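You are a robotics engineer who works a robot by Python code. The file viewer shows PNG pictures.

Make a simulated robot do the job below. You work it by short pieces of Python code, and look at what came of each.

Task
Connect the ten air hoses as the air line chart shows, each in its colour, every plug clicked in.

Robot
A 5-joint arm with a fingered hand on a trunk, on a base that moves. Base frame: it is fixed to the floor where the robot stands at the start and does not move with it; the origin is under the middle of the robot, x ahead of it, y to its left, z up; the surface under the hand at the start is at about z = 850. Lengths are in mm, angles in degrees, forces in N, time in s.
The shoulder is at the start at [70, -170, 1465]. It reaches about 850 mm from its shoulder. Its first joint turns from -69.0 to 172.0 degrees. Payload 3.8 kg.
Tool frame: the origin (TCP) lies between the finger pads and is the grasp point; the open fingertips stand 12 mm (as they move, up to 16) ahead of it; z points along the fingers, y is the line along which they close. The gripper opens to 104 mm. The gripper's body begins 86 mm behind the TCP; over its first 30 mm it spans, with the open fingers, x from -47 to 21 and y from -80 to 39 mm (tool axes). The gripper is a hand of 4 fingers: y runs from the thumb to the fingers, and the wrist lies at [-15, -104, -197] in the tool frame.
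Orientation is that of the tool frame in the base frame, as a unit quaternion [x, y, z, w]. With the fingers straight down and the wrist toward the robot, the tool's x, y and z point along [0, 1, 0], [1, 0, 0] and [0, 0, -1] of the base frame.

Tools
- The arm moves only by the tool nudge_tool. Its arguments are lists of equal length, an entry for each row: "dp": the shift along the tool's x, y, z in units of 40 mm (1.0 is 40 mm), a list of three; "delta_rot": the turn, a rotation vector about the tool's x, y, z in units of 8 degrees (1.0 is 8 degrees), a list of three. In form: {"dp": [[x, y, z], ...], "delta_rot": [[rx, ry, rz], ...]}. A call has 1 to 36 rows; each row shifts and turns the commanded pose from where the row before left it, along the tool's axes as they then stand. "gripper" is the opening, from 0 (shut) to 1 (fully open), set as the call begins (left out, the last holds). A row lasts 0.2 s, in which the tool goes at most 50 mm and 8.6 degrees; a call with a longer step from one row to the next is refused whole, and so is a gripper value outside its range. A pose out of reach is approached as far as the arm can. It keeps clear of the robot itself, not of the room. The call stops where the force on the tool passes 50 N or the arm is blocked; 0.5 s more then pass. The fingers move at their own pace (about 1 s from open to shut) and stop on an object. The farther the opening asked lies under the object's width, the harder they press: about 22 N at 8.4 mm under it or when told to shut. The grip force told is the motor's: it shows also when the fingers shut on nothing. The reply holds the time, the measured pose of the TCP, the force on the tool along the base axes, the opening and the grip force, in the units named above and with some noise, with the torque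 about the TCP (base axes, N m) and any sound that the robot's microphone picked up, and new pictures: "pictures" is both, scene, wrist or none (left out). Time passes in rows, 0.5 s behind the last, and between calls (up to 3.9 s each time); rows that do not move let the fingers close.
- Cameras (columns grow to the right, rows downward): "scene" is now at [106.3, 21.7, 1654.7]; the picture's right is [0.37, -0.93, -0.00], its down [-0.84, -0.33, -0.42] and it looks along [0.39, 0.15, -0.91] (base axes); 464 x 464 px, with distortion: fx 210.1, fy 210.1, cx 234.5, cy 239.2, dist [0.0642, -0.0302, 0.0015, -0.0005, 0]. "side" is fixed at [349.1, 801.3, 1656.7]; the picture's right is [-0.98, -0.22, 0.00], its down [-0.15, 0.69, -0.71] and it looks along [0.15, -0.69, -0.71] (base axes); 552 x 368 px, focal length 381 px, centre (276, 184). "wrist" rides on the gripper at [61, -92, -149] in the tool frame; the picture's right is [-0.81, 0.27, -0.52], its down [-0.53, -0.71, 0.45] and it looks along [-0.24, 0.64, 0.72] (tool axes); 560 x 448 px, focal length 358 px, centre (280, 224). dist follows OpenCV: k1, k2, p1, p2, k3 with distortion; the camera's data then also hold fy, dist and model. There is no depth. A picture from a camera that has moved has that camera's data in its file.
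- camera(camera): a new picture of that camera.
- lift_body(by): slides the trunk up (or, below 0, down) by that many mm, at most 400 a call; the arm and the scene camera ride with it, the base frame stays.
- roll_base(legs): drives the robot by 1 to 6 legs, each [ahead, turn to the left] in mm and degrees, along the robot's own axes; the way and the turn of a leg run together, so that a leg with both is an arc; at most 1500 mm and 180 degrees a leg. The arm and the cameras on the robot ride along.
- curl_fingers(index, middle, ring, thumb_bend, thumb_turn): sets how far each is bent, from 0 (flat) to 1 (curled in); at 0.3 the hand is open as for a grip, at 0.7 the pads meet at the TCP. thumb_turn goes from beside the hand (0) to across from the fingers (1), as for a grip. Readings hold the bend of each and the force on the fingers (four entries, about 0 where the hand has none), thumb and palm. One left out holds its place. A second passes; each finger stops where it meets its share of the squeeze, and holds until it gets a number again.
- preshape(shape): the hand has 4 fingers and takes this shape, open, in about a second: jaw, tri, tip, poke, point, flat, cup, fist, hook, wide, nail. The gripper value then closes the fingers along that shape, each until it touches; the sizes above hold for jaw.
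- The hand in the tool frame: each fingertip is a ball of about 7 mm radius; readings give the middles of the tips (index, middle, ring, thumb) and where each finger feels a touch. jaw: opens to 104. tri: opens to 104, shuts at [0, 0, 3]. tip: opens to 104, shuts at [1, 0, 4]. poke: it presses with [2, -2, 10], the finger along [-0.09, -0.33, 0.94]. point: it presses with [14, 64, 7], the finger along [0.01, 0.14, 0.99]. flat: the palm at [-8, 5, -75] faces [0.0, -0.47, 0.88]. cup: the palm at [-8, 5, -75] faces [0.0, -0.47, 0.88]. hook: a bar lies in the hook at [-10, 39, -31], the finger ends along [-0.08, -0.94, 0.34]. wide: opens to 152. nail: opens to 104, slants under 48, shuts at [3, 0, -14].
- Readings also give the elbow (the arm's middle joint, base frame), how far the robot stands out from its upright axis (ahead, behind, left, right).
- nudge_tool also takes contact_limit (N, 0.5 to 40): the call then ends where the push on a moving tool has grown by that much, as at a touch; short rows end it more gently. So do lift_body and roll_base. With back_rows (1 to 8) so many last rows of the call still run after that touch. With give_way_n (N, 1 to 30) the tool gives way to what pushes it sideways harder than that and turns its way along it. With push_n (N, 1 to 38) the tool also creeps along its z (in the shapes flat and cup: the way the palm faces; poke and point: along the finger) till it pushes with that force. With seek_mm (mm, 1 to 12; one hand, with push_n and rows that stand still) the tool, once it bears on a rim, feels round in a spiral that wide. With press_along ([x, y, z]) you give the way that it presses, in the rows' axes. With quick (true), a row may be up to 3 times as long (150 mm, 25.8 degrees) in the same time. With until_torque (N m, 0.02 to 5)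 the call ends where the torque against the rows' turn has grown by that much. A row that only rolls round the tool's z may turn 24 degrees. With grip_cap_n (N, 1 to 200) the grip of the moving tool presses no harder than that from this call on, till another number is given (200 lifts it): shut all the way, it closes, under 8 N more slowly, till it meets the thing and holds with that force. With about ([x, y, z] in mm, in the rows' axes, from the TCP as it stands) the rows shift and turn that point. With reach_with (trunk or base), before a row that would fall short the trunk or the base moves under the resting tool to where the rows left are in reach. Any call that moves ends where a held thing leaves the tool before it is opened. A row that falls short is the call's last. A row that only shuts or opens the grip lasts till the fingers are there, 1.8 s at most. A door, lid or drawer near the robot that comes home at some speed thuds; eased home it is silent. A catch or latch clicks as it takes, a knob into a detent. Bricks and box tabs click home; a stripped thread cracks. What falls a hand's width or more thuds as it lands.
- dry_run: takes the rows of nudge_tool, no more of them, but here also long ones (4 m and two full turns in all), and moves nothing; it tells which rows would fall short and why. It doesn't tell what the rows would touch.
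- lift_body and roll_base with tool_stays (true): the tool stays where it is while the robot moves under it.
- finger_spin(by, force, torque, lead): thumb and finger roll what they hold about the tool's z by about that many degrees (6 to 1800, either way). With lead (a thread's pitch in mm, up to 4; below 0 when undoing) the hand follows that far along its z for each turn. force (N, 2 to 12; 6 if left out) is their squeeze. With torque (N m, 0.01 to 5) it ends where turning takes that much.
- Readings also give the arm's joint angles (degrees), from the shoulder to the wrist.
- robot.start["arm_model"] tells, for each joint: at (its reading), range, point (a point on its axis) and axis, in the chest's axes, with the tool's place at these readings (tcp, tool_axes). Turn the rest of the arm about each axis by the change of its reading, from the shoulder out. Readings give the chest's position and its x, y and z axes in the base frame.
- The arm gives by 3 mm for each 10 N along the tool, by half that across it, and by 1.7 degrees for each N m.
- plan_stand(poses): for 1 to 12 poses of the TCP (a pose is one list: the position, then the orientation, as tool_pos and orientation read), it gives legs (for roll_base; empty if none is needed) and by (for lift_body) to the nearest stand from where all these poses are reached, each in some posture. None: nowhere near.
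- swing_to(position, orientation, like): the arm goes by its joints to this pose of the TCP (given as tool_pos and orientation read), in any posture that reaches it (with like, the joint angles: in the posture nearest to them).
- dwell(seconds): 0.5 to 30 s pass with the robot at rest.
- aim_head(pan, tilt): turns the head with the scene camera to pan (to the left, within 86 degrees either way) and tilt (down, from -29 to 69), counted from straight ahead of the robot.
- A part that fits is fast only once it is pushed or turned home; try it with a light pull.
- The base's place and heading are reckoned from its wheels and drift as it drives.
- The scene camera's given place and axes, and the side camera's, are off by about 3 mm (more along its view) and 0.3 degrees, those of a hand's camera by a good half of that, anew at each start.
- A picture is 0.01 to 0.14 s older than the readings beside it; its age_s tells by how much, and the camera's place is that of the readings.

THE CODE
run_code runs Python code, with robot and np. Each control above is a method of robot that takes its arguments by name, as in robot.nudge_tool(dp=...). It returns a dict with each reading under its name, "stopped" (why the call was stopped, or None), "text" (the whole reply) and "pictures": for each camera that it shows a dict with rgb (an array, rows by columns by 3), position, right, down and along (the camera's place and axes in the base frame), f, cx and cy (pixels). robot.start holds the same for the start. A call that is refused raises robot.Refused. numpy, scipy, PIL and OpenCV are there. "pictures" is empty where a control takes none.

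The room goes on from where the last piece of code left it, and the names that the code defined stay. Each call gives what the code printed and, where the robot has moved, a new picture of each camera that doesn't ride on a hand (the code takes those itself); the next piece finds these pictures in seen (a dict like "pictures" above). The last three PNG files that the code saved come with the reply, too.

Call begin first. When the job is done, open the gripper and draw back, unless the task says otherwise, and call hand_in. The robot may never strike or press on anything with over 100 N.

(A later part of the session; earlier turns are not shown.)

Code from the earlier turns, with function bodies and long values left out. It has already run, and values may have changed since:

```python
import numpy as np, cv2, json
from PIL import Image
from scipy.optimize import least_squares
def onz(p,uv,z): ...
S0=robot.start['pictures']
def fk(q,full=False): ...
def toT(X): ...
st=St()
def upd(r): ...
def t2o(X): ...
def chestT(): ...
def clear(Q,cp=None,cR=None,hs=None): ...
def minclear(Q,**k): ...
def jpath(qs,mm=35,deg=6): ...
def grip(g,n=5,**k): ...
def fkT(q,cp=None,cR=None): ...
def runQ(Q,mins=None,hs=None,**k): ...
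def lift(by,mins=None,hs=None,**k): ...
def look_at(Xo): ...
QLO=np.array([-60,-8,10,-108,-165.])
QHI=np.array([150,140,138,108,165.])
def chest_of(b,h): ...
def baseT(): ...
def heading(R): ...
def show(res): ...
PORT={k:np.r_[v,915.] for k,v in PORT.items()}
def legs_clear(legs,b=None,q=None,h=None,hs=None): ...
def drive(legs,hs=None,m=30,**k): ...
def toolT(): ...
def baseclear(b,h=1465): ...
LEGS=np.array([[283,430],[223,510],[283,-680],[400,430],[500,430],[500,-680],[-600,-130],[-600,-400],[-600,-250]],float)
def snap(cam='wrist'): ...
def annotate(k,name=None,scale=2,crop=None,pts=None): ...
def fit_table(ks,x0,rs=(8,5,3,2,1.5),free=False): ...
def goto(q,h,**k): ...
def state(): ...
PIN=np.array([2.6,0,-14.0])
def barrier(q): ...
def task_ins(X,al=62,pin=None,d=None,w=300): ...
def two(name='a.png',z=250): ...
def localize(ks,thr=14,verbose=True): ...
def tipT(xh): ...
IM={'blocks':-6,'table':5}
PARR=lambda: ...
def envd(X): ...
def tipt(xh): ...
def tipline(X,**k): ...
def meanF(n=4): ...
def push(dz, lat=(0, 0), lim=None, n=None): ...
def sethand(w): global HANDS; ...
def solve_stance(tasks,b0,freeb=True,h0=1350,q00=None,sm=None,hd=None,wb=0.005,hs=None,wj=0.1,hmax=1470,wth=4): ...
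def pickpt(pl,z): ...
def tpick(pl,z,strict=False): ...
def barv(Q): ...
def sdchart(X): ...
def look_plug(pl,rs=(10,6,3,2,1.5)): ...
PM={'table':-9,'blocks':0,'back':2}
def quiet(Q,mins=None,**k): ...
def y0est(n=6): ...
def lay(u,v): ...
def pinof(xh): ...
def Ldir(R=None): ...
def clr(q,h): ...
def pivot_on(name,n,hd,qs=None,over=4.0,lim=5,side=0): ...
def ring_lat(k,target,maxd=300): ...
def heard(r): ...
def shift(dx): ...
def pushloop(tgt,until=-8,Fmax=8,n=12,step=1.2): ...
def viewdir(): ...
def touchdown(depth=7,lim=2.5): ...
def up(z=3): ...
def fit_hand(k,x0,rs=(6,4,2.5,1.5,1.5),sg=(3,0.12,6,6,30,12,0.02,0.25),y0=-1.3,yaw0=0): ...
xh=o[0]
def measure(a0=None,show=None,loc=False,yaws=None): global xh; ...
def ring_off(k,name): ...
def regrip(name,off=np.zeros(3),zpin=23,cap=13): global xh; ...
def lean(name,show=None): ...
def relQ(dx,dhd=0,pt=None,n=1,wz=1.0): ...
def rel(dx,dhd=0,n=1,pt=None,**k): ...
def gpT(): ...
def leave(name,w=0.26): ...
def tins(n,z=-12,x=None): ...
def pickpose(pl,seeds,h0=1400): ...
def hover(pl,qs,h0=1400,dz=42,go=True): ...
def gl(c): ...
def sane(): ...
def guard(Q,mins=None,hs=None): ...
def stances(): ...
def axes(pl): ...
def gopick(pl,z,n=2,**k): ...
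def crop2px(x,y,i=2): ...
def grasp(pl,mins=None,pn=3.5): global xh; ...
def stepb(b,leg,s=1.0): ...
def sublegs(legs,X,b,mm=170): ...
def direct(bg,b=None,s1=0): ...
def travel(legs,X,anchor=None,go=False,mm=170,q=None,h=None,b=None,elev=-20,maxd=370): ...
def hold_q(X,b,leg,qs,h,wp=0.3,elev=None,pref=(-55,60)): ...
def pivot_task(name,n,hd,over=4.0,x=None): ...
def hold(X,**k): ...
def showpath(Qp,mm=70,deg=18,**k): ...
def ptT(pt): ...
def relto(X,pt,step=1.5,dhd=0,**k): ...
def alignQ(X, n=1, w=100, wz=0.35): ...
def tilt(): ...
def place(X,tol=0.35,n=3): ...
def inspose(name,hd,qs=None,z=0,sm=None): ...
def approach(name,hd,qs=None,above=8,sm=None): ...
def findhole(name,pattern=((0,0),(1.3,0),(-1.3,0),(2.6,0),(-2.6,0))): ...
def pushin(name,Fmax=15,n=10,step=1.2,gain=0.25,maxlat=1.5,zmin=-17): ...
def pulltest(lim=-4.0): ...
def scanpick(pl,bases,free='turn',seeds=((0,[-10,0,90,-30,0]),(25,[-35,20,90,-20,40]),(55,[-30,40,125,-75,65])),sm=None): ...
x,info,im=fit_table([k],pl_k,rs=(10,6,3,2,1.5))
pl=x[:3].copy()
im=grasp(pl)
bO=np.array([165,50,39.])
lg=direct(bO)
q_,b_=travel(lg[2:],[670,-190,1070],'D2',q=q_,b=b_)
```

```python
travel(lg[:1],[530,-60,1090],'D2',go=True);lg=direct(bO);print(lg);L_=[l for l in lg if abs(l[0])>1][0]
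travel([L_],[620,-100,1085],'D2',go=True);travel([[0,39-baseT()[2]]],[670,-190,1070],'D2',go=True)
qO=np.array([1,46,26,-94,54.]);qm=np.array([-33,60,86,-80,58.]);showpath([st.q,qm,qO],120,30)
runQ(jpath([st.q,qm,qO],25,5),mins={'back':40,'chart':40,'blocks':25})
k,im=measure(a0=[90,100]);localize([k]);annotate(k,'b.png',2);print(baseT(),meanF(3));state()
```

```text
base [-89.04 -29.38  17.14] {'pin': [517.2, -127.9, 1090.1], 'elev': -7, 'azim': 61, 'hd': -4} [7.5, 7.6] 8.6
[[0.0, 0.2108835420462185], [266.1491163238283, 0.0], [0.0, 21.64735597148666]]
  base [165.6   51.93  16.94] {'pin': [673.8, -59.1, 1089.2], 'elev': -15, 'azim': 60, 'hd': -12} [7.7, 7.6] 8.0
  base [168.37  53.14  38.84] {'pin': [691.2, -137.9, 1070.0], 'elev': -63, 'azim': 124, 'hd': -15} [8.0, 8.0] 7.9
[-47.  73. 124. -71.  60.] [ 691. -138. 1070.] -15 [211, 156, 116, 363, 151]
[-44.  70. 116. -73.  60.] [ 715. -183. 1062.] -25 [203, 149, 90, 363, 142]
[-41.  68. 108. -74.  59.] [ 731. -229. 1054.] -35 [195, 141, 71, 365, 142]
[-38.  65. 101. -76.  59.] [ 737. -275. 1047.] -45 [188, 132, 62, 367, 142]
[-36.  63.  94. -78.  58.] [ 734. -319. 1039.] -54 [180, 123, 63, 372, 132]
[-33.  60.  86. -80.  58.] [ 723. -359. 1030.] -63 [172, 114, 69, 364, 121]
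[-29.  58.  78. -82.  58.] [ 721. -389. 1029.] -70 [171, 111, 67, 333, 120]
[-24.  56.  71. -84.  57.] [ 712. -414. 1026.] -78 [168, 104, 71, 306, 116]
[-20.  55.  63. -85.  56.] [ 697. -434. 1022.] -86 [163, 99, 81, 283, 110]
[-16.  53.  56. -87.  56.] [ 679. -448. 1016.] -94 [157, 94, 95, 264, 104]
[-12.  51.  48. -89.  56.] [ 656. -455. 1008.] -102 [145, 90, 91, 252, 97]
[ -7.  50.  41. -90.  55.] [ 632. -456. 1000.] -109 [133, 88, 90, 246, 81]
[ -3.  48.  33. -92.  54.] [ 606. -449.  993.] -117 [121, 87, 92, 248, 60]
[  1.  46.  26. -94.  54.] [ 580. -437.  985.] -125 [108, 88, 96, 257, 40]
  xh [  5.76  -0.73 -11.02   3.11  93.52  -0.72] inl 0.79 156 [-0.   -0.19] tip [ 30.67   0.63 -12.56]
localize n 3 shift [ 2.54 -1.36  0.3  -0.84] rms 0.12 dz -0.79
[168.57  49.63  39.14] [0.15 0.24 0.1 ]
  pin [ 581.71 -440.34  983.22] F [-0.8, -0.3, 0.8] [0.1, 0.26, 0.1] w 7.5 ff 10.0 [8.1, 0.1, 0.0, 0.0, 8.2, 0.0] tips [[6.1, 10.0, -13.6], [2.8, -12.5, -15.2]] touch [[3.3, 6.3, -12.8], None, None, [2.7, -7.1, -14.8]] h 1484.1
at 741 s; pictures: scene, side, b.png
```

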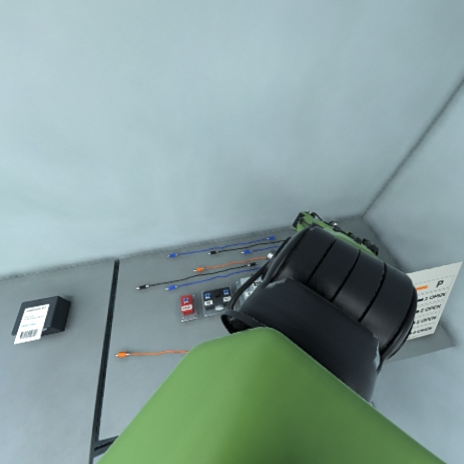

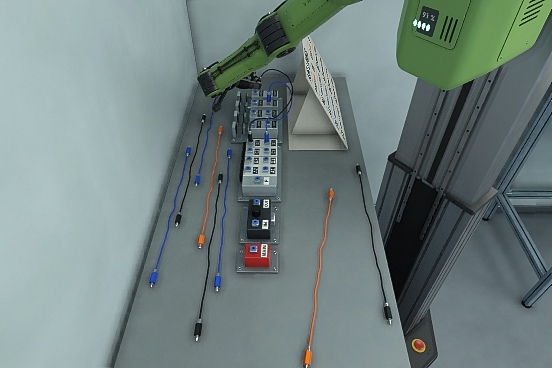

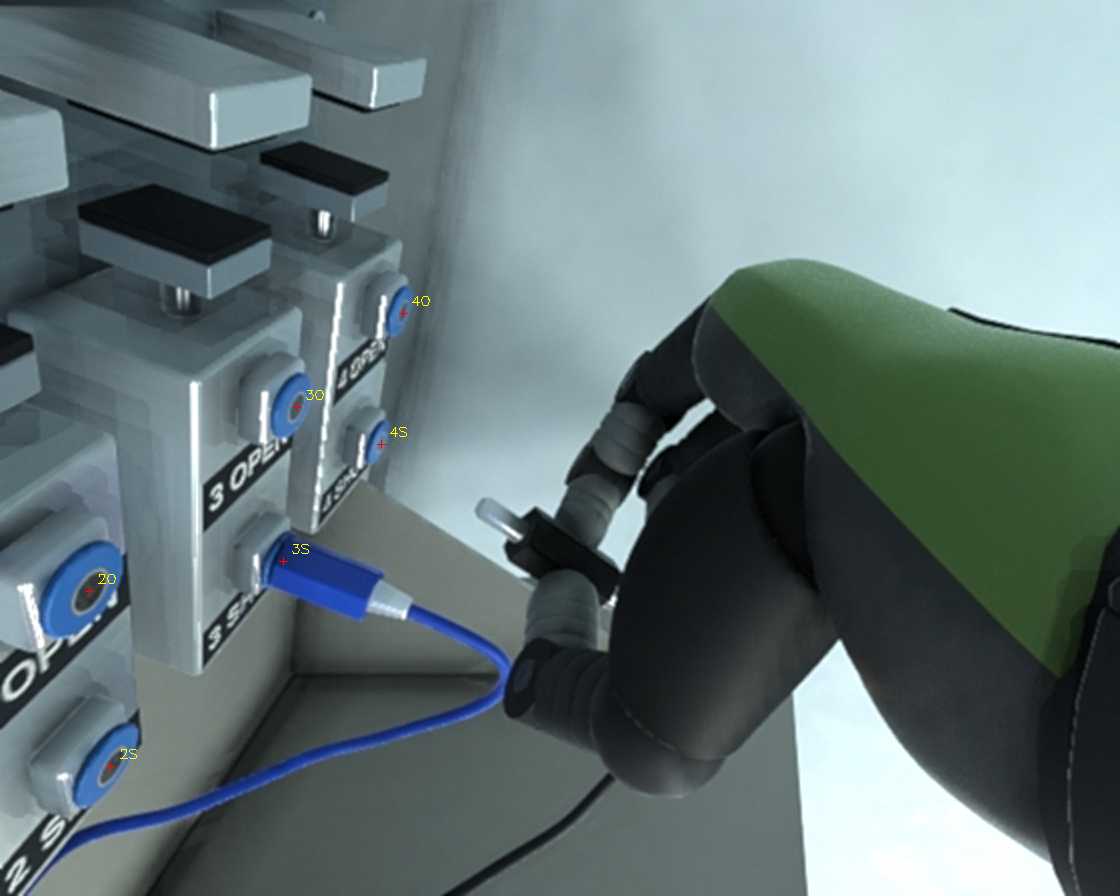

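```python
def pivot(name,n,hd,qs=None,over=2.0,lim=5,side=0,alv=68):
    n=np.array([n[0],n[1],0.]);P=PORT[name]+side*np.cross([0,0,1],n)
    def ends(R):
        pn=pinof(xh);lev=np.linalg.norm(tipt(xh)-pn);Xe=P-n*11.25+n*over;Xe[2]=903.2+lev;Xs=P-n*14.5;Xs[2]=904.5;return pn,Xs-R@(tipt(xh)-pn),Xe
    pn,Xs,Xe=ends(toolT()[1])
    res=solve_stance([task_ins(Xe-6*n,alv,pin=pn)],baseT(),False,min(st.cp[2],1430),[st.q if qs is None else qs],hd=[hd],sm={'blocks':3,'chart':42},hmax=1455);o=res[1][0];q,h=o['q'],o['h'];R=fkT(q)[1]
    print('pivot',q.round(),round(h),round(o['err'],1),round(o['hd']),'L',Ldir(R),o['cl'])
    if o['err']>8: raise Exception('pivot ik')
    goto(q,h+28,mm=20,deg=4,marg={'blocks':15,'chart':25});k,im=measure();localize([k],verbose=False)
    pn,Xs,Xe=ends(toolT()[1]);z=ptT(pn)[2];relto(np.r_[Xs[:2],z],pn,5);pn,Xs,Xe=ends(toolT()[1]);relto(np.r_[Xs[:2],z],pn,5)
    lift(Xs[2]+9-ptT(pn)[2],mins=IM);lift(Xs[2]-ptT(pn)[2],mins=IM,contact_limit=3)
    if st.r['stopped']: raise Exception('touched on the way down')
    print('  tip',tipT(xh)-P);relto(Xe,pn,1.4,contact_limit=lim);F=meanF(3);print('  F',F,'short',(Xe-ptT(pn))@n)
    rel(-7*n+[0,0,1],n=3,pt=pn);lift(19,mins=IM)
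    k,im=measure(a0=[62,70,78],yaws=[-6,-1],show='a.png');state()
pivot('2O',(1,0),-125,qs=[0,42,37,-104,58])
```

```text
pivot [   2.   42.   33. -102.   59.] 1455 0.4 -127 L [0.97 0.26 0.  ] {'table': 60, 'chart': 56, 'back': 87, 'right': 315, 'blocks': 15}
  xh [ 6.3  -0.66 -9.93  6.6  93.81 -2.95] inl 0.74 164 [ 0.01 -0.19] tip [ 31.08   2.22 -11.58]
localize: too few 1
  tip [-14.59   0.04  -5.64]
  F [-1.41 -0.14 -0.2 ] short 0.18128324123335915
  xh [  6.67  -1.91 -11.95  -5.27  69.93 -17.2 ] inl 0.93 157 [-0.   -0.23] tip [30.06 -4.21 -3.41]
  pin [ 583.9  -377.14  953.94] F [-0.2, 0.0, 0.1] [0.26, -0.36, 0.06] w 6.5 ff 10.4 [8.9, 0.0, 0.0, 0.0, 8.8, 0.1] tips [[5.4, 8.9, -14.7], [4.5, -12.3, -15.3]] touch [[5.2, 5.4, -12.9], None, None, [3.9, -7.9, -13.7]] h 1471.8
at 754 s; pictures: scene, side, a.png
```

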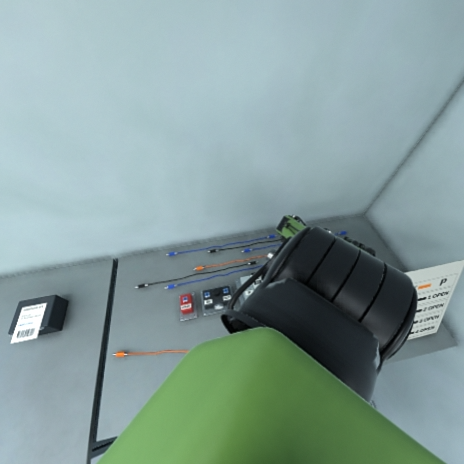

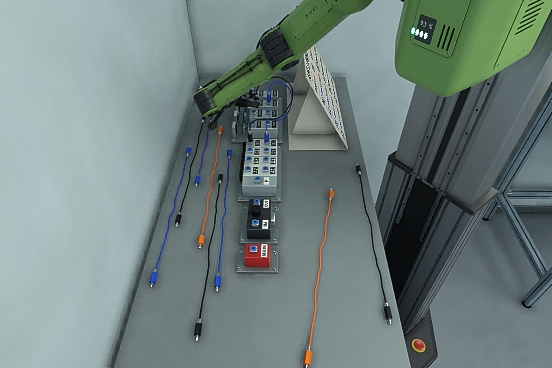

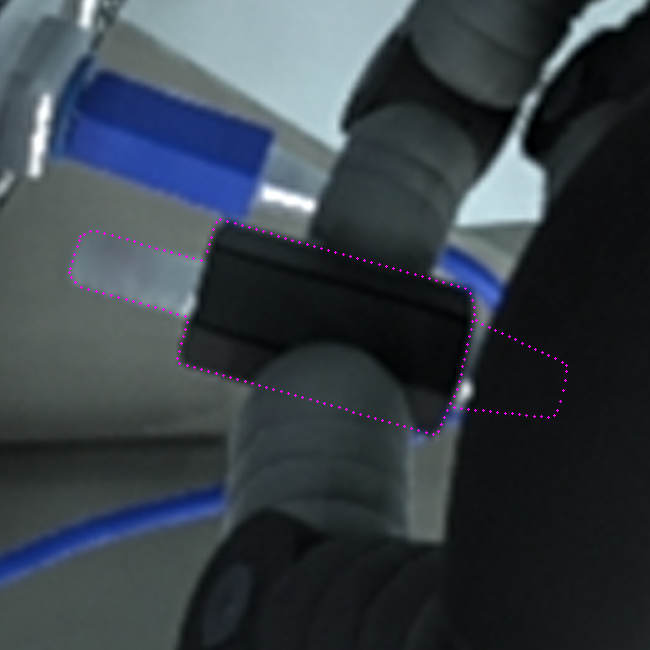

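```python
approach('3O',-125)
ok,tgt=findhole('3O');print(ok,meanF(3));state()
k,im=measure();Image.fromarray(np.hstack([annotate(k,None,5,(180,200,330,330)),im])).save('a.png')
```

```text
inspose [  -0.   49.   31. -101.   56.] 1404 0.1 -126 {'table': 52, 'chart': 40, 'back': 72, 'right': 251, 'blocks': 20}
  xh [  6.6   -1.9  -11.93  -5.1   69.99 -18.65] inl 0.94 171 [-0.01 -0.17] tip [30.   -4.12 -3.41]
  rings 4 [-0.03 -0.05  0.  ]
  xh [  6.18  -1.59 -11.81  -1.48  68.75 -20.44] inl 0.96 169 [-0.02 -0.13] tip [29.47 -2.23 -2.75]
  rings 5 [ 0.1  -0.14  0.  ]
 try 0 0 resid [ 0.14 -0.26] z -1.92 True
   then -3.14 [0.29 0.03 3.59]
  xh [  5.64  -1.6  -12.26  -5.1   68.89 -21.32] inl 0.89 155 [-0.01 -0.2 ] tip [28.87 -3.82 -3.29]
  rings 5 [0.75 0.1  0.  ]
  xh [  5.62  -1.52 -12.17  -4.73  68.06 -19.35] inl 0.86 155 [-0.01 -0.16] tip [28.73 -3.58 -2.86]
  rings 4 [0.51 0.13 0.  ]
 try 1.3 0 resid [ 0.11 -0.14] z -0.21 True
   then -0.16 [0.39 0.16 3.8 ]
  xh [  5.53  -1.49 -12.21  -4.4   67.95 -21.95] inl 0.92 156 [-0.01 -0.21] tip [28.64 -3.41 -2.85]
  rings 4 [-0.02  0.65  0.  ]
  xh [  5.68  -1.57 -12.36  -5.1   68.88 -22.08] inl 0.91 151 [-0.01 -0.28] tip [28.91 -3.8  -3.39]
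  rings 4 [-0.1  0.7  0. ]
 try -1.3 0 resid [-0.19  0.19] z -4.43 True
True [0.25 0.77 0.2 ]
  pin [ 597.28 -441.29  933.61] F [-0.4, 0.2, 0.3] [0.11, 0.8, 0.2] w 7.3 ff 10.0 [8.3, 0.0, 0.0, 0.0, 8.6, 0.0] tips [[3.1, 9.7, -13.9], [3.1, -13.2, -15.2]] touch [[3.8, 5.3, -13.2], None, None, [3.3, -7.5, -13.4]] h 1403.0
  xh [  5.51  -1.53 -12.38  -4.06  69.44 -20.12] inl 0.89 151 [-0.03 -0.05] tip [28.85 -3.3  -3.62]
at 775 s; pictures: scene, side, a.png
```

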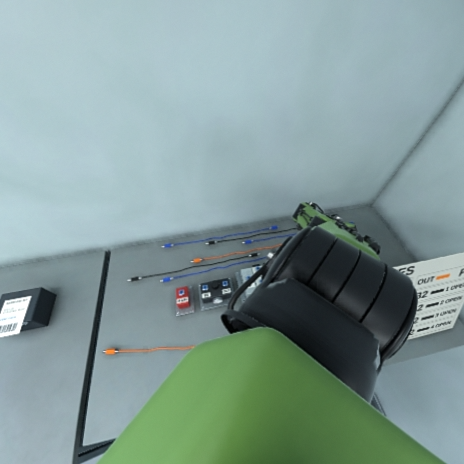

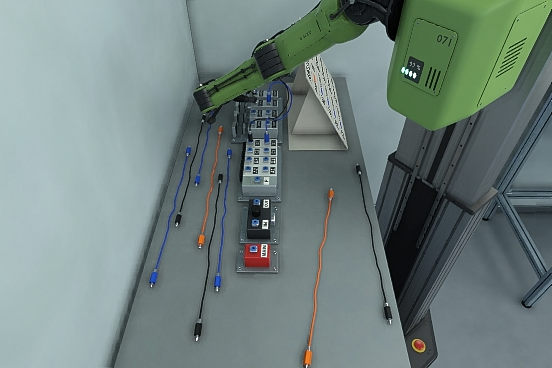

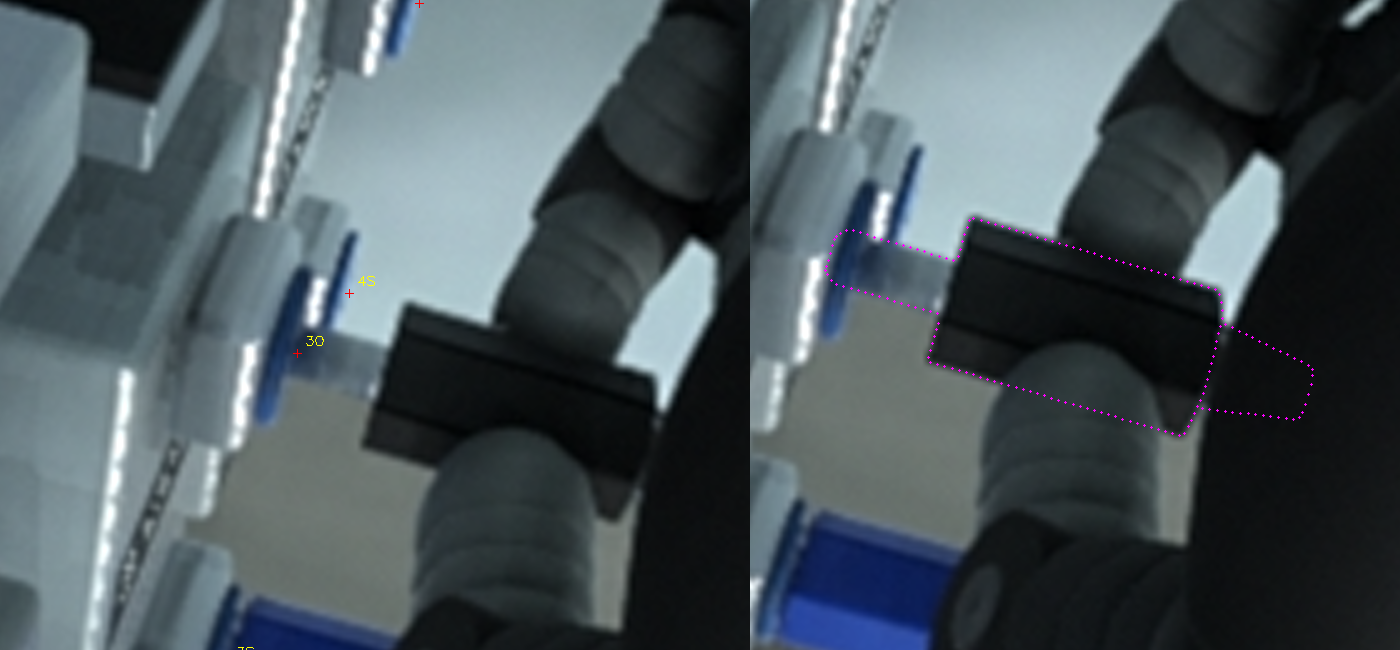

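```python
def seat(name,go=True):
    grip(0,3,grip_cap_n=13);h_=pushin(name,6.5,n=7)
    if not h_ and st.r['finger forces'][0]>5:
        grip(0,3,grip_cap_n=16);h_=pushin(name,14,n=8)
    k=snap();Image.fromarray(annotate(k,None,5,(180,200,330,330))).save('a.png')
    if 'snap' in h_ and go:
        if pulltest(): leave(name);k=snap();annotate(k,'b.png',1.5);return True
    print('NOT DONE');return False
seat('3O')
```

```text
[ 0.13 -0.65 -4.34] [-0.42  0.46  3.38] [11.8, 11.9] 7.0 [3.8, 5.3, -13.4] [4.5, -8.0, -12.5] 
   [ 0.3  -0.27 -6.32] [-0.5   0.5   2.37] [11.8, 12.0] 6.9 [5.2, 5.1, -12.5] [4.4, -7.9, -13.0] 
   [ 0.74  0.06 -7.02] [-0.38  0.3   4.15] [12.2, 12.0] 6.9 [3.8, 5.2, -13.2] [4.4, -8.0, -13.2] 
   [ 0.45 -0.3  -7.09] [0.17 0.3  4.91] [12.2, 12.1] 6.9 [3.1, 4.3, -12.9] [4.1, -8.0, -12.9] 
   [ 0.86 -0.25 -7.98] [-0.3  -0.08  6.83] [12.3, 12.1] 7.0 [4.3, 4.3, -13.3] [4.6, -9.3, -13.0] 
   [-0.23  1.01 -9.  ] [-0.83  0.47  8.2 ] [15.8, 15.1] 7.0 [3.9, 6.0, -12.9] [3.7, -6.3, -12.7] 
   [ 0.74  0.08 -9.12] [-0.67  0.91  9.97] [15.8, 15.3] 7.0 [3.3, 5.8, -13.0] [4.4, -6.7, -13.0] 
   [ -0.48   0.46 -10.58] [ 0.48 -0.37  8.55] [16.0, 14.8] 6.8 [4.7, 5.9, -12.8] [3.4, -6.7, -13.5] 
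   [  0.58   0.93 -11.2 ] [0.17 0.26 8.62] [15.9, 14.9] 6.8 [3.9, 6.4, -13.3] [4.2, -6.5, -13.8] 
   >> ['heard: snap']
   [  0.22   0.81 -12.68] [0.8  0.35 9.04] [15.9, 14.6] 6.9 [3.4, 5.7, -13.2] [3.2, -6.7, -13.8] snap
  pull [ 0.58 -0.22 -5.48] rose 1.1 [15.3, 13.9] 6.1
  left [ 0.22 -0.02 -0.36]
at 803 s; pictures: scene, side, a.png, b.png
```

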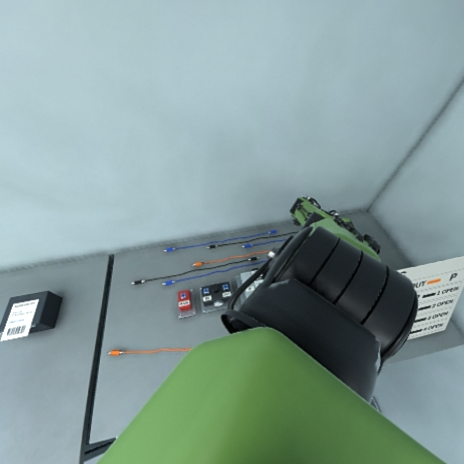

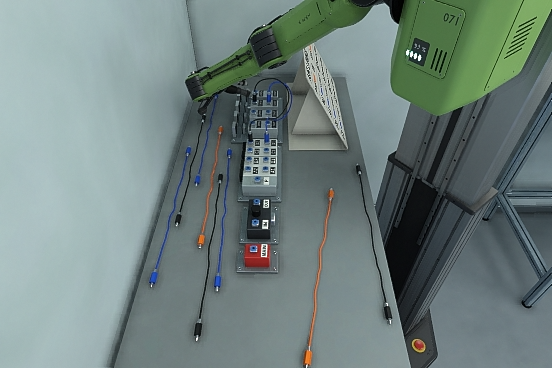

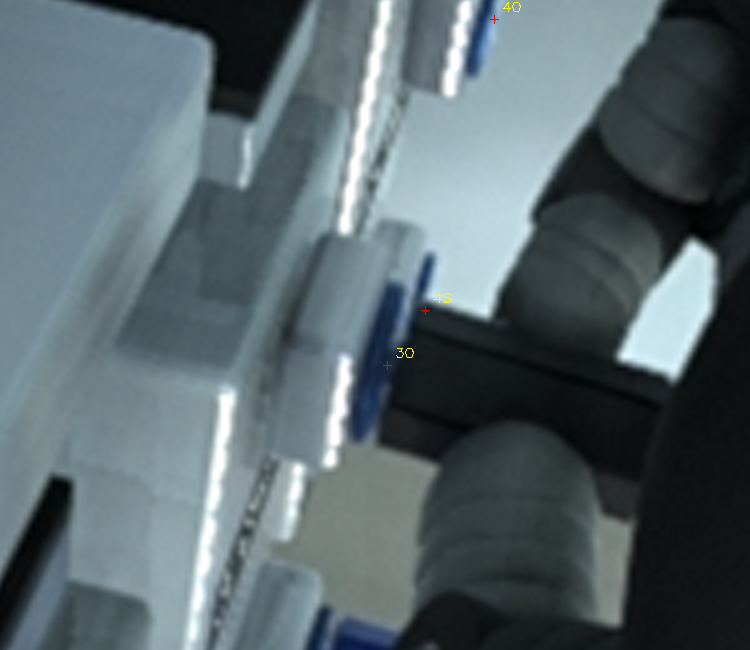

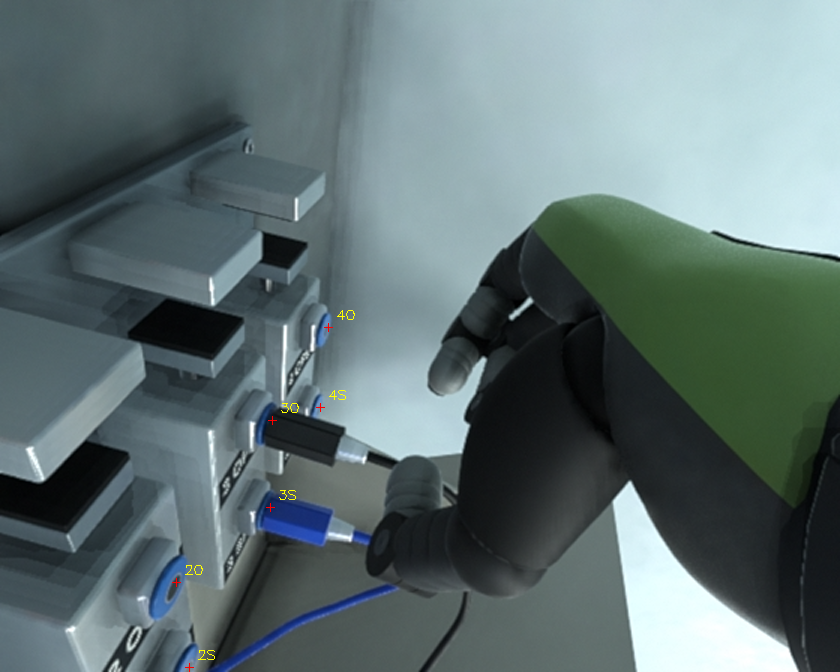

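```python
lift(1485-st.cp[2]);runQ(jpath([st.q,qm,np.array([-47,73,124,-71,60.])],35,6),mins={'back':40,'chart':40,'blocks':25})
sethand(21)
HO={'Fk1':[264,323,90],'Fo':[444.6,418.7,80],'Bb1':[649,249,90],'Bk1':[677,364,90],'Bo':[707,129,90],'Bb2':[752,-95,90],'Bk2':[779,61,90],'Bb3':[803,241,90]}
def findstand(pl,seeds,sm=None,top=3):
    outs=[]
    for b_,qq in seeds:
        res=solve_stance([tpick(pl,857)],b_,True,1350,[qq],hmax=1440,wb=0.003,sm={'table':-9,'blocks':-6,'back':0,**(sm or {})});outs.append(res)
    outs.sort(key=lambda r:r[2])
    for best in outs[:top]:
        o=best[1][0];print('  ',best[0].round(),round(best[2],1),o['q'].round(),round(o['h']),round(o['err'],1),round(o['hd']),list(o['cl'].values()),baseclear(best[0],o['h']).min().round())
seeds=[((-115,255,44),[-43,55,72,-10,80]),((-200,200,60),[-30,44,88,-38,78]),((50,100,50),[-15,33,107,-68,60]),((160,50,40),[-5,30,80,-50,60]),((100,80,75),[-25,45,80,-50,90])]
for n_,pl_ in HO.items(): print(n_);findstand(pl_,seeds)
```

```text
Fk1
   [-232.  207.   67.] 0.0 [-30.  44. 121. -84.  92.] 1318 0.0 0 [-1, 303, 533, 708, 199] 143.0
   [-308.  319.   63.] 0.2 [-34.  47.  94. -52.  93.] 1415 0.1 0 [-1, 447, 533, 783, 199] 181.0
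   [-106.   22.  106.] 0.3 [-36.  38. 112. -92. 124.] 1385 0.0 0 [-1, 284, 522, 751, 199] 162.0
Fo
   [-205.  208.   66.] 0.0 [  7.  36.  83. -79.  74.] 1331 0.0 -10 [-1, 397, 353, 861, 140] 165.0
   [-146.  283.   65.] 0.0 [-11.  38.  95. -77.  85.] 1369 0.0 -10 [-1, 384, 353, 850, 140] 78.0
   [24. 91. 99.] 0.1 [-20.  35.  97. -92. 117.] 1404 0.0 -10 [-1, 336, 353, 836, 140] 64.0
Bb1
   [100.  79.  75.] 0.0 [-23.  41.  97. -70.  93.] 1396 0.0 0 [-1, 160, 148, 658, 3] 39.0
   [ 67. 105.  60.] 0.0 [ -8.  35. 101. -77.  69.] 1336 0.0 0 [-1, 159, 148, 660, 3] 35.0
   [88. 80. 62.] 0.1 [ -8.  35. 108. -86.  71.] 1306 0.0 0 [-2, 151, 148, 648, 3] 45.0
Bk1
   [98. 81. 76.] 0.0 [ -2.  36.  88. -78.  80.] 1358 0.0 0 [-1, 264, 120, 762, 99] 39.0
   [79. 98. 69.] 0.0 [  4.  35.  93. -84.  70.] 1306 0.0 0 [-1, 266, 120, 765, 78] 35.0
   [103.  84.  70.] 0.1 [  4.  35. 100. -92.  71.] 1278 0.0 0 [-2, 260, 120, 759, 41] 35.0
Bo
   [63. 87. 45.] 0.0 [  3.  27.  79. -57.  50.] 1396 0.0 0 [-1, 125, 90, 624, 17] 52.0
   [115.  70.  68.] 0.0 [-26.  42.  84. -51.  89.] 1440 0.0 0 [-1, 112, 90, 592, 17] 35.0
   [139.  67.  47.] 0.0 [ -7.  31. 110. -79.  57.] 1309 0.0 0 [-1, 70, 90, 563, 17] 36.0
Bb2
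   [87. 70. 68.] 0.0 [-45.  54.  57. -11. 108.] 1435 0.0 0 [-1, 106, 45, 545, 51] 55.0
   [149.  19.  12.] 0.1 [ 14.   8.  70. -47.  13.] 1420 0.0 0 [-1, 35, 45, 527, 51] 77.0
   [130.   9.  16.] 0.2 [ 16.  10.  62. -42.  16.] 1439 0.0 0 [-1, 35, 45, 523, 51] 93.0
Bk2
   [160.  50.  40.] 0.0 [  1.  26.  87. -61.  46.] 1380 0.0 0 [-2, 59, 18, 558, 76] 41.0
   [82. 50. 33.] 0.0 [ 20.  20.  67. -56.  32.] 1363 0.0 0 [-1, 109, 18, 611, 76] 75.0
   [80. 97. 92.] 0.2 [-49.  49.  45.  -8. 126.] 1440 0.2 0 [-1, 251, 18, 714, 76] 35.0
Bb3
   [125.  67.  61.] 9.7 [  8.  32.  68. -58.  62.] 1395 3.1 0 [-1, 213, -3, 708, 96] 35.0
   [114.  78.  56.] 9.7 [ 13.  30.  71. -62.  55.] 1364 3.1 0 [-1, 212, -3, 710, 87] 35.0
   [132.  70.  53.] 9.7 [ 14.  29.  86. -77.  52.] 1291 3.1 0 [-1, 195, -3, 693, 35] 35.0
at 809 s; pictures: scene, side
```

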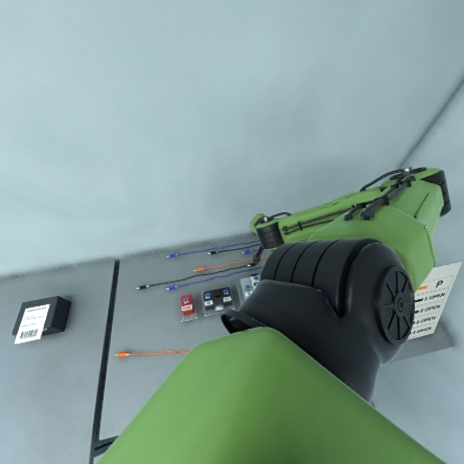

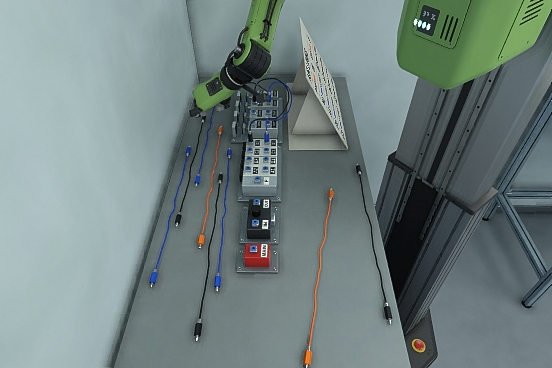

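```python
def linestands(pl,ss=(0,40,80,120),seeds=((76,[-2,36,88,-78,80]),(55,[5,30,90,-70,60])),b=None):
    b=baseT() if b is None else b
    scanpick(pl,[stepb(b,[-s,0])[:2] for s in ss],seeds=seeds,sm={'blocks':-6,'back':0})
linestands(HO['Bk1'])
QH=np.array([30,0,130,-30,60.])
for qq in(QH,[30,5,125,-30,20],[35,5,125,-50,0],[35,5,125,-50,100]):
    p_,R_=fk(np.array(qq,float));print(qq,(p_+R_@PIN).round(),R_[:,0].round(2),R_[:,1].round(2))
```

```text
[107.  -1.  74.] 3.9 [  17.   35.   98. -101.   67.] 1208 1.9 3 [-1, 224, 120, 696, -6] 33.0
[107.  -1.  74.] 3.9 [  17.   35.   98. -101.   67.] 1208 1.9 3 [-1, 224, 120, 696, -6] 33.0
[ 75. -26.  80.] 0.0 [ 15.  37.  78. -84.  73.] 1296 0.0 0 [-1, 235, 120, 690, 80] 57.0
[ 75. -26.  80.] 0.0 [ 15.  37.  79. -85.  73.] 1288 0.0 0 [-1, 233, 120, 688, 74] 57.0
[ 30.   0. 130. -30.  60.] [ 549. -137.  113.] [-0.56  0.5   0.66] [ 0.2  -0.69  0.69]
[30, 5, 125, -30, 20] [ 595. -161.   68.] [-0.15  0.97  0.21] [ 0.05 -0.2   0.98]
[35, 5, 125, -50, 0] [ 620. -176.   41.] [ 0.05  1.   -0.07] [0.29 0.05 0.95]
[35, 5, 125, -50, 100] [ 603. -166.   87.] [-0.34 -0.09  0.93] [ 0.57 -0.81  0.13]
at 809 s; pictures: none, as the robot has not moved
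```

```python
sp=S0['side'] if 'side' in S0 else S0['pictures']['side']
for uv in((486,220),(551,225)): print(toT(onz(sp,uv,0)))
Image.fromarray(cv2.resize(sp['rgb'],None,fx=2,fy=2,interpolation=cv2.INTER_CUBIC)).save('a.png')
lg=[[-120.,0.],[0.,41.]];print(legs_clear(lg));hold([650,-120,1130]);print(legs_clear(lg))
```

```text
[-654.99 -674.72    0.  ]
[-1002.43  -644.03     0.  ]
{'table': 211.44572951504642, 'chart': 82.31711084021002, 'back': 113.08065438907147, 'right': 285.2916709468685, 'blocks': 115.25840619087381, 'base': 34.61919996788964}
  hold [-47.  75. 138. -89.  59.] [ 657. -120. 1125.] 149
{'table': 263.8313978472768, 'chart': 72.0326807340826, 'back': 148.81932432548376, 'right': 288.70346499378104, 'blocks': 168.51546819514095, 'base': 34.61919996788964}
at 810 s; pictures: scene, side, a.png
```

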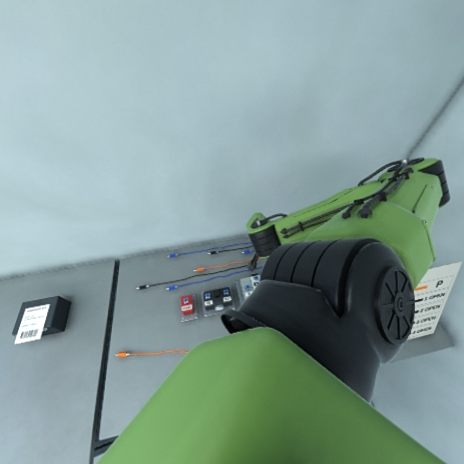

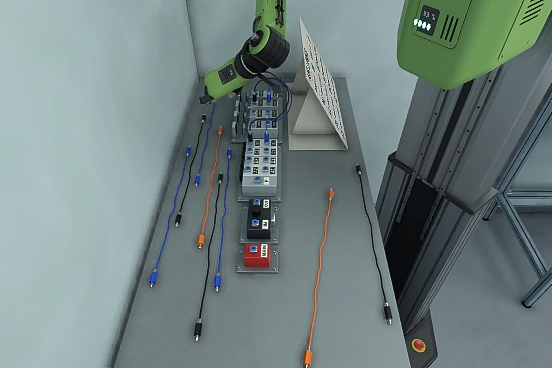

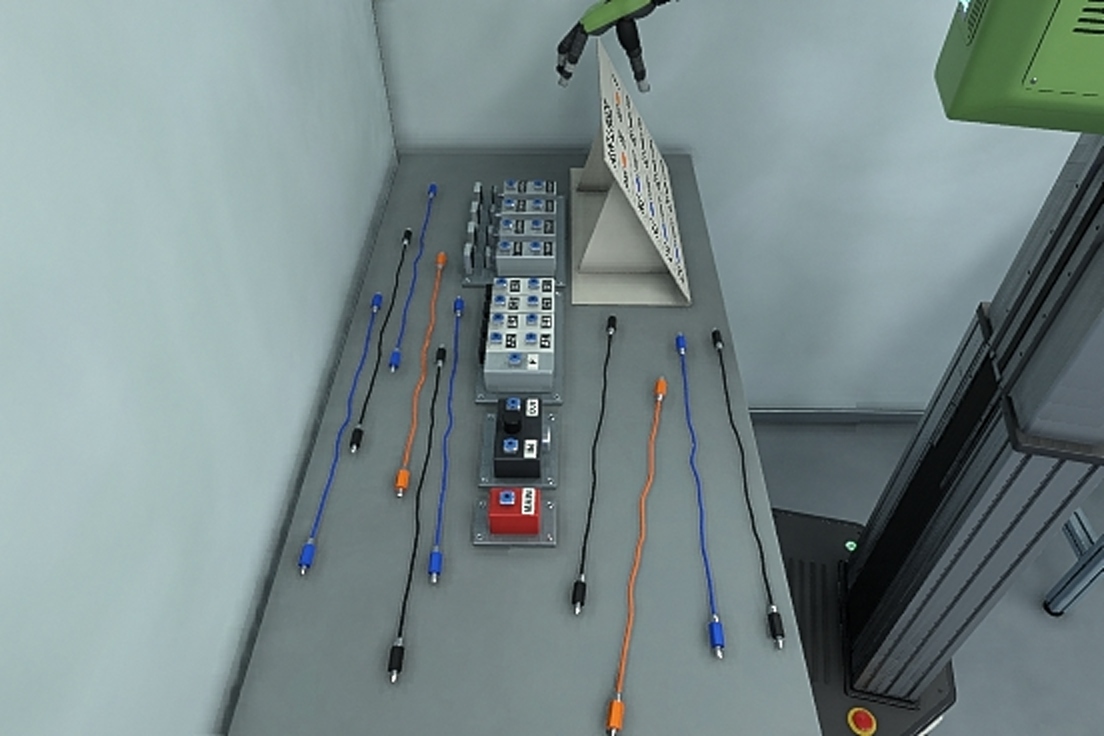

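```python
print(toT(onz(sp,(526,305),0)),LEGS)
drive(lg)
r=upd(robot.aim_head(pan=85,tilt=45));a_=r['pictures']['scene']['rgb'];Image.fromarray(cv2.resize(a_,None,fx=2,fy=2)).save('a.png')
```

```text
[-649.52 -161.87    0.  ] [[ 283.  430.]
 [ 223.  510.]
 [ 283. -680.]
 [ 400.  430.]
 [ 500.  430.]
 [ 500. -680.]
 [-600. -130.]
 [-600. -400.]
 [-600. -250.]]
t 813.2 stop None | T [ 566.02  154.56 1113.51] q [-46.7  75.3 137.6 -89.1  58.8] h 1486.2 F [-1.1, -0.4, -0.1] w 26.4 ff 0.1 
   base [ 71.38 -26.02  79.84]
at 816 s; pictures: scene, side, a.png
```

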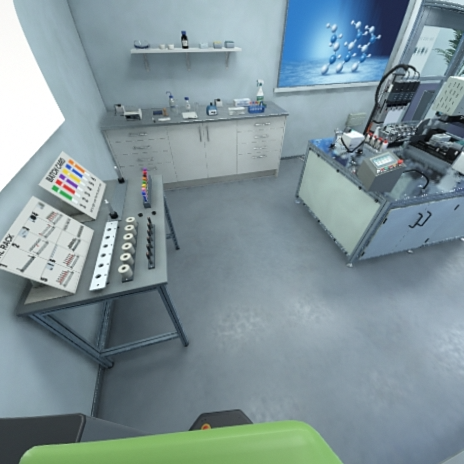

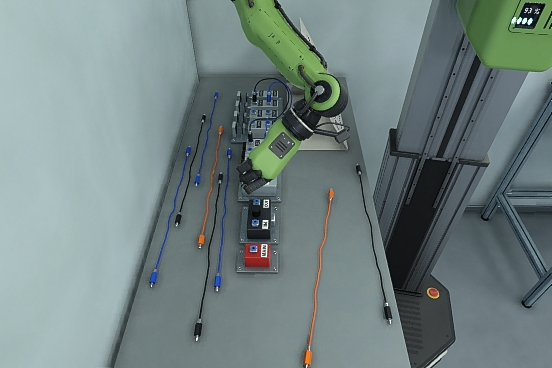

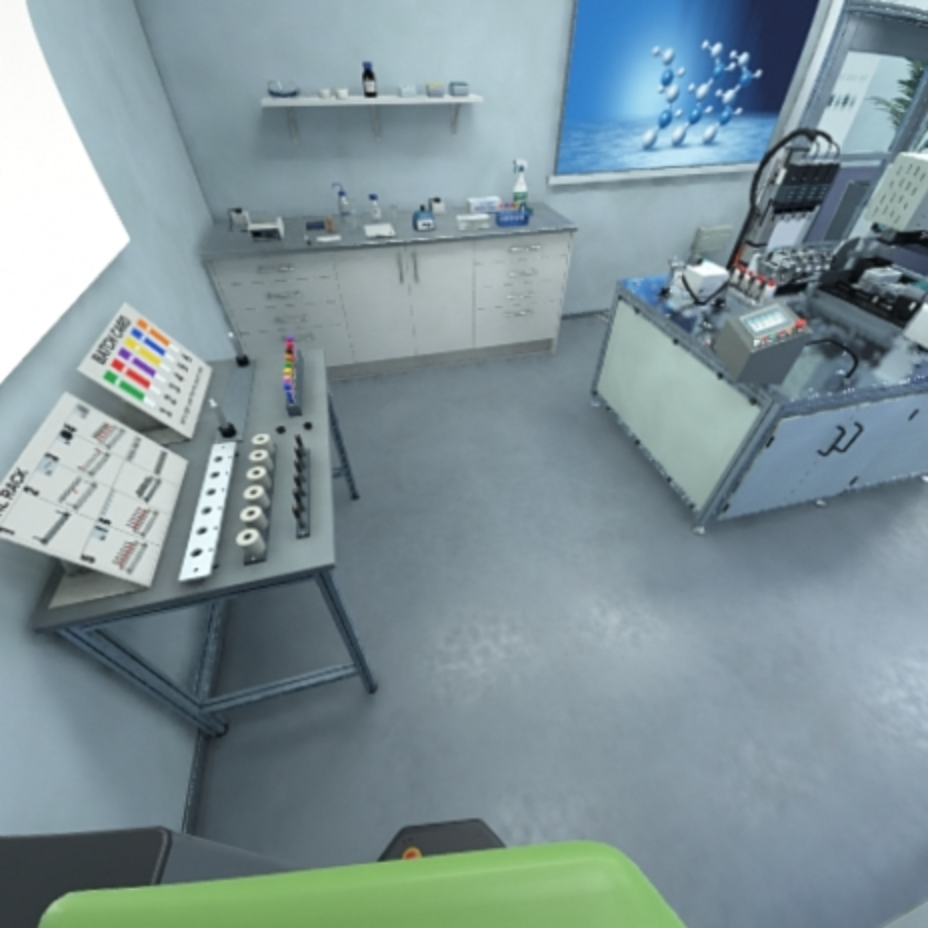

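```python
look_at(t2o([560,100,850]))
k=snap();localize([k]);grip(0.24,3);sethand(25)
q,h=hover(HO['Bk1'],[15,37,78,-84,73],1296,dz=50)
k=snap();localize([k]);x,info,im=fit_table([k],HO['Bk1'],rs=(14,10,6,3,2,1.5));print(x,info['inl']);annotate(k,'a.png',1.5);Image.fromarray(im).save('b.png');state()
```

```text
localize n 2 shift [-0.36  1.31 -0.17  0.81] rms 0.01 dz 0.03
final [ 15.31  36.51  77.48 -83.57  72.54] 1294 {'al': 90.0, 'tilt': 0.0, 'yaw': 0.3} {'table': -2, 'chart': 237, 'back': 119, 'right': 690, 'blocks': 81} err 0.0
localize: too few 0
[674.41 362.57  90.09 856.26  -0.02   1.18] 0.75
  pin [678.02 362.17 905.5 ] F [-0.3, 0.1, -0.1] [-0.07, 0.61, -0.21] w 25.3 ff 0.1 [0.0, 0.1, 0.1, 0.1, 0.0, 0.0] tips [[2.1, 20.2, -12.8], [1.7, -21.8, -15.1]] touch None h 1344.2
at 825 s; pictures: scene, side, a.png, b.png
```

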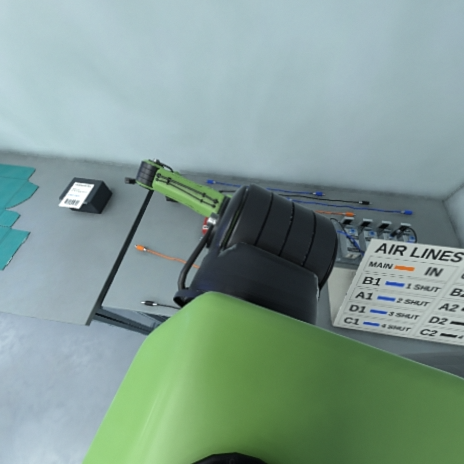

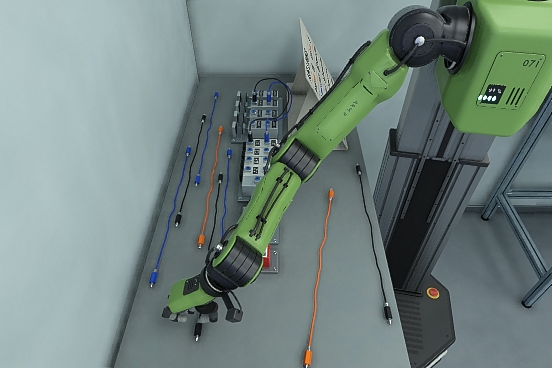

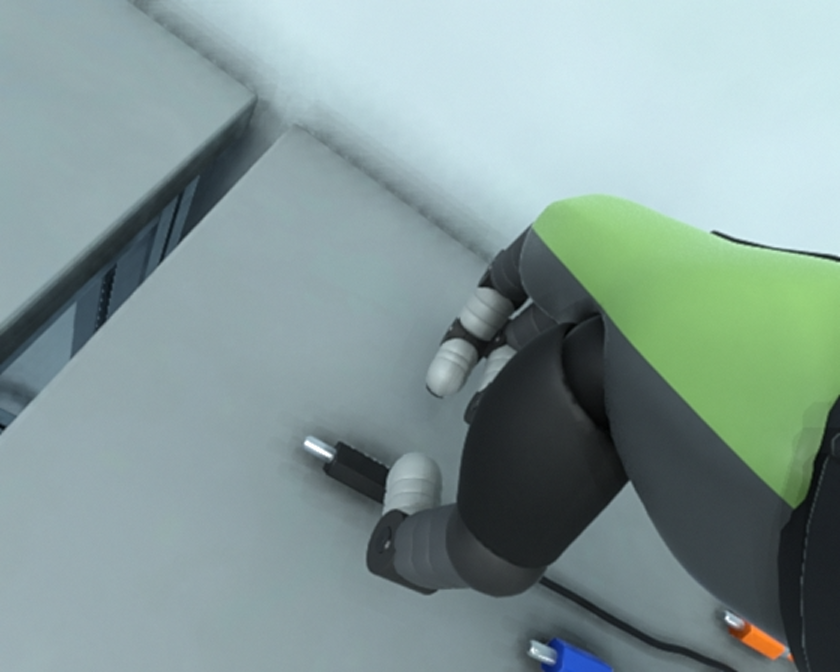

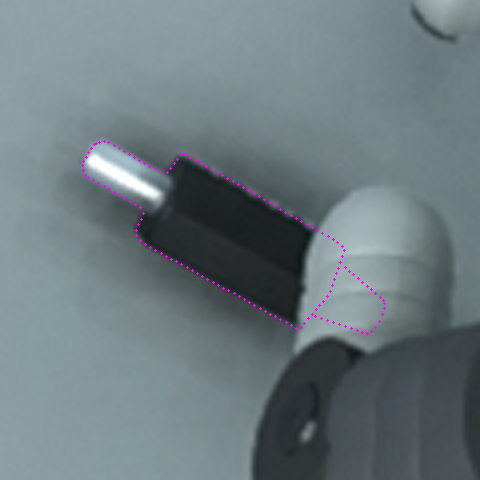

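```python
im=grasp(x[:3]);Image.fromarray(im).save('a.png')
def posQ(Xs,qs=None,h=None,b=None,pref=(-55,60),step=30,wpref=(0.1,0.3)):
    # joint path with the pin on straight lines through Xs
    cp,cR=chestT() if b is None else chest_of(b,h)
    if h is not None: cp=np.r_[cp[:2],h]
    q=st.q.copy() if qs is None else np.array(qs,float);p,R=fkT(q,cp,cR);p0=p+R@PIN;Q=[q];N=sum(int(np.linalg.norm(np.array(b_)-a_)/step)+1 for a_,b_ in zip([p0]+[np.array(x) for x in Xs[:-1]],Xs));q45=q[3:].copy();i=0
    for X in Xs:
        X=np.array(X,float);n=int(np.linalg.norm(X-p0)/step)+1
        for s in np.linspace(0,1,n+1)[1:]:
            i+=1;Xi=p0+(X-p0)*s;pr=q45+(np.array(pref)-q45)*min(1,i/N*1.2);qp=Q[-1]
            def f(q):
                p,R=fkT(q,cp,cR);return np.r_[p+R@PIN-Xi,0.5*barrier(q),0.1*(q-qp),np.array(wpref)*(q[3:]-pr),[1.0*max(0,45-v[0]) for k,v in clear(q,cp,cR).items() if k in('chart','back','right')]]
            Q.append(least_squares(f,np.clip(qp,QLO+.01,QHI-.01),bounds=(QLO,QHI),max_nfev=30).x)
        p0=X
    return np.array(Q)
def showQ(Q,n=8,**k):
    for x_ in Q[np.unique(np.linspace(0,len(Q)-1,n).round().astype(int))]: p_,R_=fkT(x_,**k);print(x_.round(),(p_+R_@PIN).round(),'stem',R_[:,0].round(1),'hd',round(heading(R_)),list(minclear(x_,**k).values()))
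lift(1485-st.cp[2])
Q=posQ([[660,340,1200],[600,330,1380],[480,330,1560]],pref=(-45,30));showQ(Q)
```

```text
err [ 1.34 -1.11 -0.39] {'al': 88.8, 'tilt': -0.2, 'yaw': 1.0}
  pin [674.55 361.98 857.95] F [0.1, 0.4, -0.1] None w 25.6 ff 0.0 [0.4, 0.0, 0.0, 0.0, 0.0, 0.0] tips [[2.9, 19.8, -14.5], [1.7, -21.8, -15.1]] touch [[6.1, 15.5, -7.3], None, None, None] h 1315.3
  pin [673.18 362.62 857.66] F [0.2, -1.1, 2.9] [0.06, -0.86, 3.7] w 10.0 ff 4.9 [6.5, 0.0, 0.1, 0.0, 4.8, 0.0] tips [[3.8, 11.0, -14.6], [3.1, -13.3, -14.9]] touch [[4.9, 9.2, -12.3], None, None, [3.8, -8.9, -12.9]] h 1315.3
  pin [675.76 361.1  871.66] F [-0.4, 0.0, 0.8] [0.0, 0.29, -0.19] w 8.7 ff 9.9 [9.3, 0.0, 0.0, 0.1, 8.4, 0.1] tips [[2.9, 10.1, -14.6], [2.0, -14.2, -14.9]] touch [[3.2, 5.5, -14.4], None, None, [2.0, -8.3, -12.8]] h 1315.3
[  3.56  -1.08 -11.45  -0.81  88.12  35.96] 0.87
[ 15.  36.  77. -82.  73.] [ 675.  362. 1040.] stem [-0.  1.  0.] hd 1 [181, 274, 124, 687, 196]
[  5.  45.  99. -84.  66.] [ 668.  351. 1120.] stem [-0.3  1.  -0. ] hd 15 [260, 234, 140, 687, 246]
[ -7.  60. 115. -79.  58.] [ 660.  340. 1200.] stem [-0.6  0.8 -0.3] hd 28 [335, 242, 159, 654, 301]
[-16.  79. 128. -80.  51.] [ 634.  336. 1277.] stem [-0.6  0.5 -0.6] hd 36 [411, 318, 200, 649, 369]
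[-13.  89. 137. -89.  43.] [ 609.  332. 1354.] stem [-0.5  0.4 -0.8] hd 37 [473, 360, 205, 663, 428]
[  24.   55.  138. -108.   11.] [ 585.  345. 1422.] stem [-0.5  0.6 -0.6] hd 32 [414, 317, 250, 687, 334]
[  39.   46.  138. -108.   -9.] [ 560.  371. 1494.] stem [-0.6  0.5 -0.7] hd 41 [415, 359, 273, 687, 339]
[  54.   37.  138. -108.  -14.] [ 522.  389. 1574.] stem [-0.6  0.5 -0.6] hd 48 [442, 394, 301, 687, 383]
at 840 s; pictures: scene, side, a.png
```

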